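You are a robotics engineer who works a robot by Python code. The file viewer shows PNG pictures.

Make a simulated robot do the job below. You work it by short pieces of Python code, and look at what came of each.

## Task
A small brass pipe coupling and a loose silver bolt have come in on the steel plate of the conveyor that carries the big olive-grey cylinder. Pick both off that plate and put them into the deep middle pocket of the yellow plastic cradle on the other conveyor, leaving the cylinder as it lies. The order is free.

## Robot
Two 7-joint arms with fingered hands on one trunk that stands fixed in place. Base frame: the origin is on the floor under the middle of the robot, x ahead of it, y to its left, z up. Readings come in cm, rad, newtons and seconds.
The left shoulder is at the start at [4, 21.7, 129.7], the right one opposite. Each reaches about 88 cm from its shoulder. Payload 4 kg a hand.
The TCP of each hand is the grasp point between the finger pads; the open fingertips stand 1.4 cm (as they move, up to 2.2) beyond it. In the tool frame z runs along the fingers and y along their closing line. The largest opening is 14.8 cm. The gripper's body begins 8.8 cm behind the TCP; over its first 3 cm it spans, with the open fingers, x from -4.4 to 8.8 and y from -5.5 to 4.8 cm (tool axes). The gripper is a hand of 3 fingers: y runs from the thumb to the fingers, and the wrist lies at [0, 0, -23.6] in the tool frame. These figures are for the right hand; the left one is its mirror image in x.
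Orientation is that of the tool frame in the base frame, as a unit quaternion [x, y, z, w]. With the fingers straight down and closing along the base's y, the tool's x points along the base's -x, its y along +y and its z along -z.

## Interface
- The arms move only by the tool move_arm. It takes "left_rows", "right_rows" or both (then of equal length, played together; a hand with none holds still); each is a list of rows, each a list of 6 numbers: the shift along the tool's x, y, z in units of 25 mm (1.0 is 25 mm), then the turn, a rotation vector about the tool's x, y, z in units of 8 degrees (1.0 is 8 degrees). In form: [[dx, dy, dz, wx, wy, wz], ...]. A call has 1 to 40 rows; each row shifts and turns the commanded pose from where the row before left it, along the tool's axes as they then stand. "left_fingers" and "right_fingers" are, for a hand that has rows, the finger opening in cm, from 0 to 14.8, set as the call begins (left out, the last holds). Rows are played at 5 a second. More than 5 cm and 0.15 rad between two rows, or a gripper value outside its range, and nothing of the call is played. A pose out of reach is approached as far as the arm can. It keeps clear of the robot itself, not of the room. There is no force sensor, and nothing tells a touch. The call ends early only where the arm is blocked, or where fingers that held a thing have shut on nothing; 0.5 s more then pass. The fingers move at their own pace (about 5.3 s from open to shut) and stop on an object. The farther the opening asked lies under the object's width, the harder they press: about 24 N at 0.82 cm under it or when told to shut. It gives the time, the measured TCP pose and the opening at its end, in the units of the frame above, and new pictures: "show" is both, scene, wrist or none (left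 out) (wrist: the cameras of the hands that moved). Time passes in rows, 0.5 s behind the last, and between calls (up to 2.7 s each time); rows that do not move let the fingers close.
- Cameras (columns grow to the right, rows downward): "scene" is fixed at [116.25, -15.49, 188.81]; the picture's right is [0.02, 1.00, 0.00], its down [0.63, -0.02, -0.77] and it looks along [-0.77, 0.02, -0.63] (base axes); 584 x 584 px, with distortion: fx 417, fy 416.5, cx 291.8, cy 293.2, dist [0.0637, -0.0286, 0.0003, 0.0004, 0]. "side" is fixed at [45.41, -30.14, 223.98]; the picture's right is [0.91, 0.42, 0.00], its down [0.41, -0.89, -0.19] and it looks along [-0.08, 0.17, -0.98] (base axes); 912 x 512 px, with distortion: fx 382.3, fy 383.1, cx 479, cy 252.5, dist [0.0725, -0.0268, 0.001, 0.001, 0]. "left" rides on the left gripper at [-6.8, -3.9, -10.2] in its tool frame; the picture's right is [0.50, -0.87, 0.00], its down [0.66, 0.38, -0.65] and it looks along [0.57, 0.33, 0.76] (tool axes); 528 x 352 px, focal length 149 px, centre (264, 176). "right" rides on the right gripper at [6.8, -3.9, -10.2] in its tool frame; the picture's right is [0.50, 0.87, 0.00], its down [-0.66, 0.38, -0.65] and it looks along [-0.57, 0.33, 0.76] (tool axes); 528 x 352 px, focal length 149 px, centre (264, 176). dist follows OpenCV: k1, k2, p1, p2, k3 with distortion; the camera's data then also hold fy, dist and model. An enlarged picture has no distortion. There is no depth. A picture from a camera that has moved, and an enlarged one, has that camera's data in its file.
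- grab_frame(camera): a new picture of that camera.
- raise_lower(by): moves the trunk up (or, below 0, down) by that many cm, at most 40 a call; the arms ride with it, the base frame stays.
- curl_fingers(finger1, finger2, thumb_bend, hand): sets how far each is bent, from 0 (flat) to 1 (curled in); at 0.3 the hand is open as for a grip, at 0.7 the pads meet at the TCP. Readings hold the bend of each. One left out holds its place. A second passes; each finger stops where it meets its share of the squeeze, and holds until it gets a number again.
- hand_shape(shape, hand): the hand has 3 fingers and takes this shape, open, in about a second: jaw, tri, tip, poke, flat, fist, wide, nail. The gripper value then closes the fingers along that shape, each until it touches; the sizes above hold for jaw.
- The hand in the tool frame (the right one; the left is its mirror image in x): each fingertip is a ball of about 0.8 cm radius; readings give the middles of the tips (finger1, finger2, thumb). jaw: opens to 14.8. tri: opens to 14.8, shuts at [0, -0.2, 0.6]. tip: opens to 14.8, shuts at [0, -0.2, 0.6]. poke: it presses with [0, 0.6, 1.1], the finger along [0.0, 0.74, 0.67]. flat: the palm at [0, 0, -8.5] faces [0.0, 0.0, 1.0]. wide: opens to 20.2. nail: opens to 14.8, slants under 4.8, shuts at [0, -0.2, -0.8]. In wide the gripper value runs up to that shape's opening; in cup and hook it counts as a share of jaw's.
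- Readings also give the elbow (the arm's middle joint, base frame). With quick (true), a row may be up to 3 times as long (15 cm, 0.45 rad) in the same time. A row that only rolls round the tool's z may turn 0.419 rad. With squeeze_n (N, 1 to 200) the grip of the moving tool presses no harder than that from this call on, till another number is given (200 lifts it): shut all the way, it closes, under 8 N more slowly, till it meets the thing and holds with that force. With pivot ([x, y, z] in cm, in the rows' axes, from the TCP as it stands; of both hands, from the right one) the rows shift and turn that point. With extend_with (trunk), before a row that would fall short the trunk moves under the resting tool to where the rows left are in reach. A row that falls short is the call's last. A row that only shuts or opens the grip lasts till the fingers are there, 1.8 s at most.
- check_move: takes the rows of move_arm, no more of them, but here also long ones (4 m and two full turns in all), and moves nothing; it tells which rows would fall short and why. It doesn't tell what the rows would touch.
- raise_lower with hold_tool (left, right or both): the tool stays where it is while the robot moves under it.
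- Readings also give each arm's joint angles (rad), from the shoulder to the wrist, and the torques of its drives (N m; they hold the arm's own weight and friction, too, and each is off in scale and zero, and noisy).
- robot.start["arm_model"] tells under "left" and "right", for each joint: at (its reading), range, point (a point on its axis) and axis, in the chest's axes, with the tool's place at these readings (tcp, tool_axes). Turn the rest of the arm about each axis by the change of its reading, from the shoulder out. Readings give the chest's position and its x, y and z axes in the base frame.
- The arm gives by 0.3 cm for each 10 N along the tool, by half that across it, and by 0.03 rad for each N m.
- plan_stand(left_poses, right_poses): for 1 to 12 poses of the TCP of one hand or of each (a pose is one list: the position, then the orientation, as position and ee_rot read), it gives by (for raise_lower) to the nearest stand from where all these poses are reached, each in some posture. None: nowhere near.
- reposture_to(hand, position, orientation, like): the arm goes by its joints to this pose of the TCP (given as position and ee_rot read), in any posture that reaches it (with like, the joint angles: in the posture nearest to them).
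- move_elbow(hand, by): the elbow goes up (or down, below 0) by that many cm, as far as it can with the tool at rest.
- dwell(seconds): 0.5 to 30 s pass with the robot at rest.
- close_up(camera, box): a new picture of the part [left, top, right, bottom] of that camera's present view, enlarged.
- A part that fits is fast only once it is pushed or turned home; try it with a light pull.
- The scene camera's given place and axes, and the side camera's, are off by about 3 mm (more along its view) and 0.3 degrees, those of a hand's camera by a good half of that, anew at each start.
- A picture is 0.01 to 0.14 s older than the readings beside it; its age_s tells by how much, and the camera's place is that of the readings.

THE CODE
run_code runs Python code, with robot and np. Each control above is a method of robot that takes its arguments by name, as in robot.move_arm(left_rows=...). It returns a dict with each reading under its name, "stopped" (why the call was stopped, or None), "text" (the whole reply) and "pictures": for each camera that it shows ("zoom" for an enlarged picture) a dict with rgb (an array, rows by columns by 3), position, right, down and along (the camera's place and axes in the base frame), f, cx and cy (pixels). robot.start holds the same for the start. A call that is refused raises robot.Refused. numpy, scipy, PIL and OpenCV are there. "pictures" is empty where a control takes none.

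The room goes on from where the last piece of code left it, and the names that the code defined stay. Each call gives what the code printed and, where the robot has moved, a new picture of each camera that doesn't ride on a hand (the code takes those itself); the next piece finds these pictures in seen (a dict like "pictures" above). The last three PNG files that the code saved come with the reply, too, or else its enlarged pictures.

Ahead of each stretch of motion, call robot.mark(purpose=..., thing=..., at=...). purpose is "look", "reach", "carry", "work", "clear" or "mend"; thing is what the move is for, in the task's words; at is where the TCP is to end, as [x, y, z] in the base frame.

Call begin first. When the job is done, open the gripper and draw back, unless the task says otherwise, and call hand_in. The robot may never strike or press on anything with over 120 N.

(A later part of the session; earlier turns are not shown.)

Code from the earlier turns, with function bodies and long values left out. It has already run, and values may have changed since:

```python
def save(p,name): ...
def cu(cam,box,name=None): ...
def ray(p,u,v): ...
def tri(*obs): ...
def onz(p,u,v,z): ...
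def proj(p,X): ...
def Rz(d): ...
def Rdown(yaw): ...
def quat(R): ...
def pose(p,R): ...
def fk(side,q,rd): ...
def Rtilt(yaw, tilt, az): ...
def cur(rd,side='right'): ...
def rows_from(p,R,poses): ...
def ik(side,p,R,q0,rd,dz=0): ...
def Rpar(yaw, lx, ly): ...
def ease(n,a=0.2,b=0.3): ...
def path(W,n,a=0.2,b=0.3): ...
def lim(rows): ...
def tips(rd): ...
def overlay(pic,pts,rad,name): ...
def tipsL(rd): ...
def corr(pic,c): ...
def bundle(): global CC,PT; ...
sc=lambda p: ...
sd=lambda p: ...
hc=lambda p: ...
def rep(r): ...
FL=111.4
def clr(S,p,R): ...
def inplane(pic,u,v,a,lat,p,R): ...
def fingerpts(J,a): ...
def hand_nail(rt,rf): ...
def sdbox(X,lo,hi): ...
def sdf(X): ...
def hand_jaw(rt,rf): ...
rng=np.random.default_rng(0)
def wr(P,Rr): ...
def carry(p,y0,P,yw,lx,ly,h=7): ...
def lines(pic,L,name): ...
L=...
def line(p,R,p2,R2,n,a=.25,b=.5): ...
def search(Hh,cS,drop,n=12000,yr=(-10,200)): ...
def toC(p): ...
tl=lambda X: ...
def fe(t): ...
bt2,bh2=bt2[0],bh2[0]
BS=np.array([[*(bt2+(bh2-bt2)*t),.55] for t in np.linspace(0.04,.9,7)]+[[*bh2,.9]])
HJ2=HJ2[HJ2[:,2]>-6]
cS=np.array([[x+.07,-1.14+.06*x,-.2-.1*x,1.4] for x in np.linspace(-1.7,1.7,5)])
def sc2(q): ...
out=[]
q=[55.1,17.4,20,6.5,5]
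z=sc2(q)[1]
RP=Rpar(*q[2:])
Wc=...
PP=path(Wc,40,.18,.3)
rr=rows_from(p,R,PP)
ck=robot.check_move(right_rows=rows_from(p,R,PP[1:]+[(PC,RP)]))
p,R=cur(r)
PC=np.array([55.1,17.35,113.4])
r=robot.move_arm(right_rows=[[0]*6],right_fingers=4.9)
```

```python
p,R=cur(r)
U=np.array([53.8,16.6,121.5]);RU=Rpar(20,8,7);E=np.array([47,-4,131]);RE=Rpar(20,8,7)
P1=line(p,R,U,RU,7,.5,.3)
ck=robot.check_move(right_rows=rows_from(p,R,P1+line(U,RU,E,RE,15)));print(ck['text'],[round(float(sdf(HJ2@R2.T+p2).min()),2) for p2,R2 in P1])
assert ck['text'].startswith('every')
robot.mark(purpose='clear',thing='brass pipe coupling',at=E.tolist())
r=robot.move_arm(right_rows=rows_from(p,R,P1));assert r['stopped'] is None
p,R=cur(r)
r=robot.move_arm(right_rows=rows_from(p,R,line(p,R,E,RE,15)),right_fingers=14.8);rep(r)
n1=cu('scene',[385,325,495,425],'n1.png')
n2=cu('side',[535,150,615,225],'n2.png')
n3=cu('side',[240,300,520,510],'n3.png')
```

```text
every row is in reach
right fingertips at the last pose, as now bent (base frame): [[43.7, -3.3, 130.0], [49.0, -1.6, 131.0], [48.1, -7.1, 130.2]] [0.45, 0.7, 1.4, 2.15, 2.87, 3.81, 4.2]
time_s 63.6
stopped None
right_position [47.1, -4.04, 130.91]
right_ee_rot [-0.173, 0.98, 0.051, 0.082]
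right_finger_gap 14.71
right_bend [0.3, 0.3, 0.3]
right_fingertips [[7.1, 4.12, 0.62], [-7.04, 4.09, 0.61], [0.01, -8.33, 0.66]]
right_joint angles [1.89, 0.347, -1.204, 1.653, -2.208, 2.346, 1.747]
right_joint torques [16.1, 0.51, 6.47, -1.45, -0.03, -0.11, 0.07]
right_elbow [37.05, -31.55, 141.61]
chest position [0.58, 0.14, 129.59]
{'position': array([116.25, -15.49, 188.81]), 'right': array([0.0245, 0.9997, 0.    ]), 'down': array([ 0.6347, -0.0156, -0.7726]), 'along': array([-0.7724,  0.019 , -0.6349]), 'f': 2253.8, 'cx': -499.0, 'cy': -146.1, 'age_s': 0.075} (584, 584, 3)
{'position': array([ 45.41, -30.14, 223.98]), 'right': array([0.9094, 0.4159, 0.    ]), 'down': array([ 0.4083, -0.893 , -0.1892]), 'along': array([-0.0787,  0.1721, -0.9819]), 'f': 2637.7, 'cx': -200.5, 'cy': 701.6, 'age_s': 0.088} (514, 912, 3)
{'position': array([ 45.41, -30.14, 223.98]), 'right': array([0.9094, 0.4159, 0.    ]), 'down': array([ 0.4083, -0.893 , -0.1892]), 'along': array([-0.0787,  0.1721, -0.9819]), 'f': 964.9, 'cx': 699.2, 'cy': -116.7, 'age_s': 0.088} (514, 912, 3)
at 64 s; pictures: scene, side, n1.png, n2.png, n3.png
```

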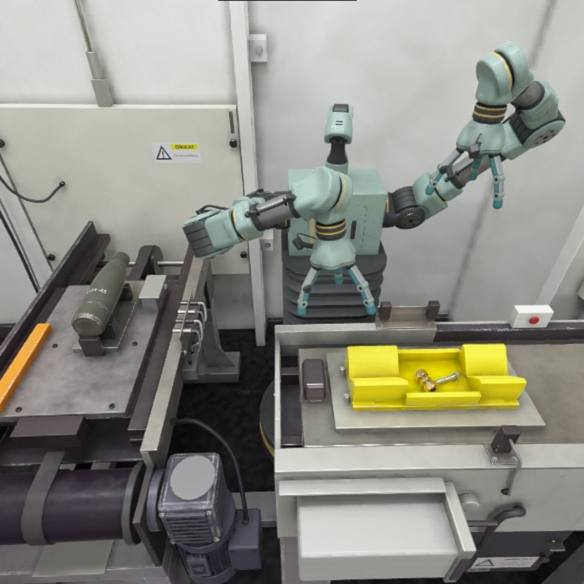

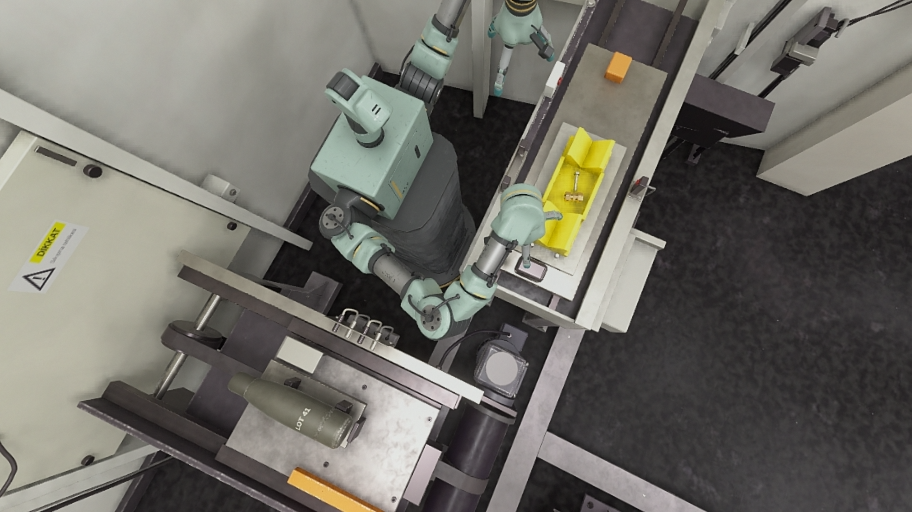

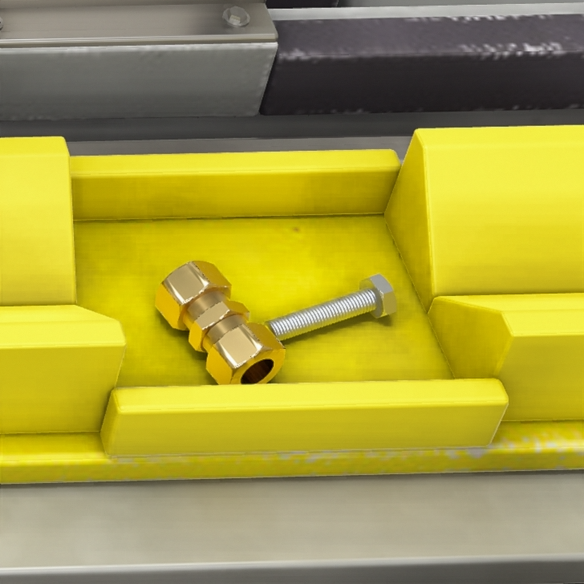

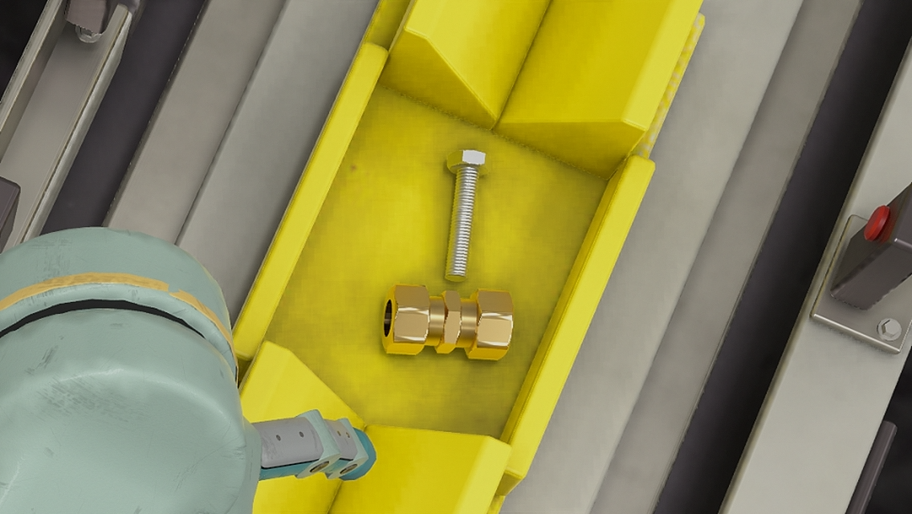

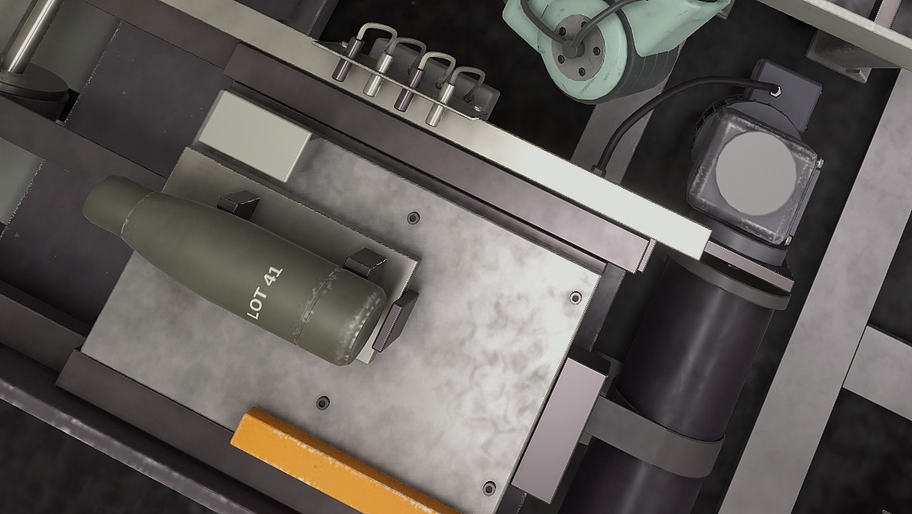

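Request:
hand_in()

```text
Handed in.
```

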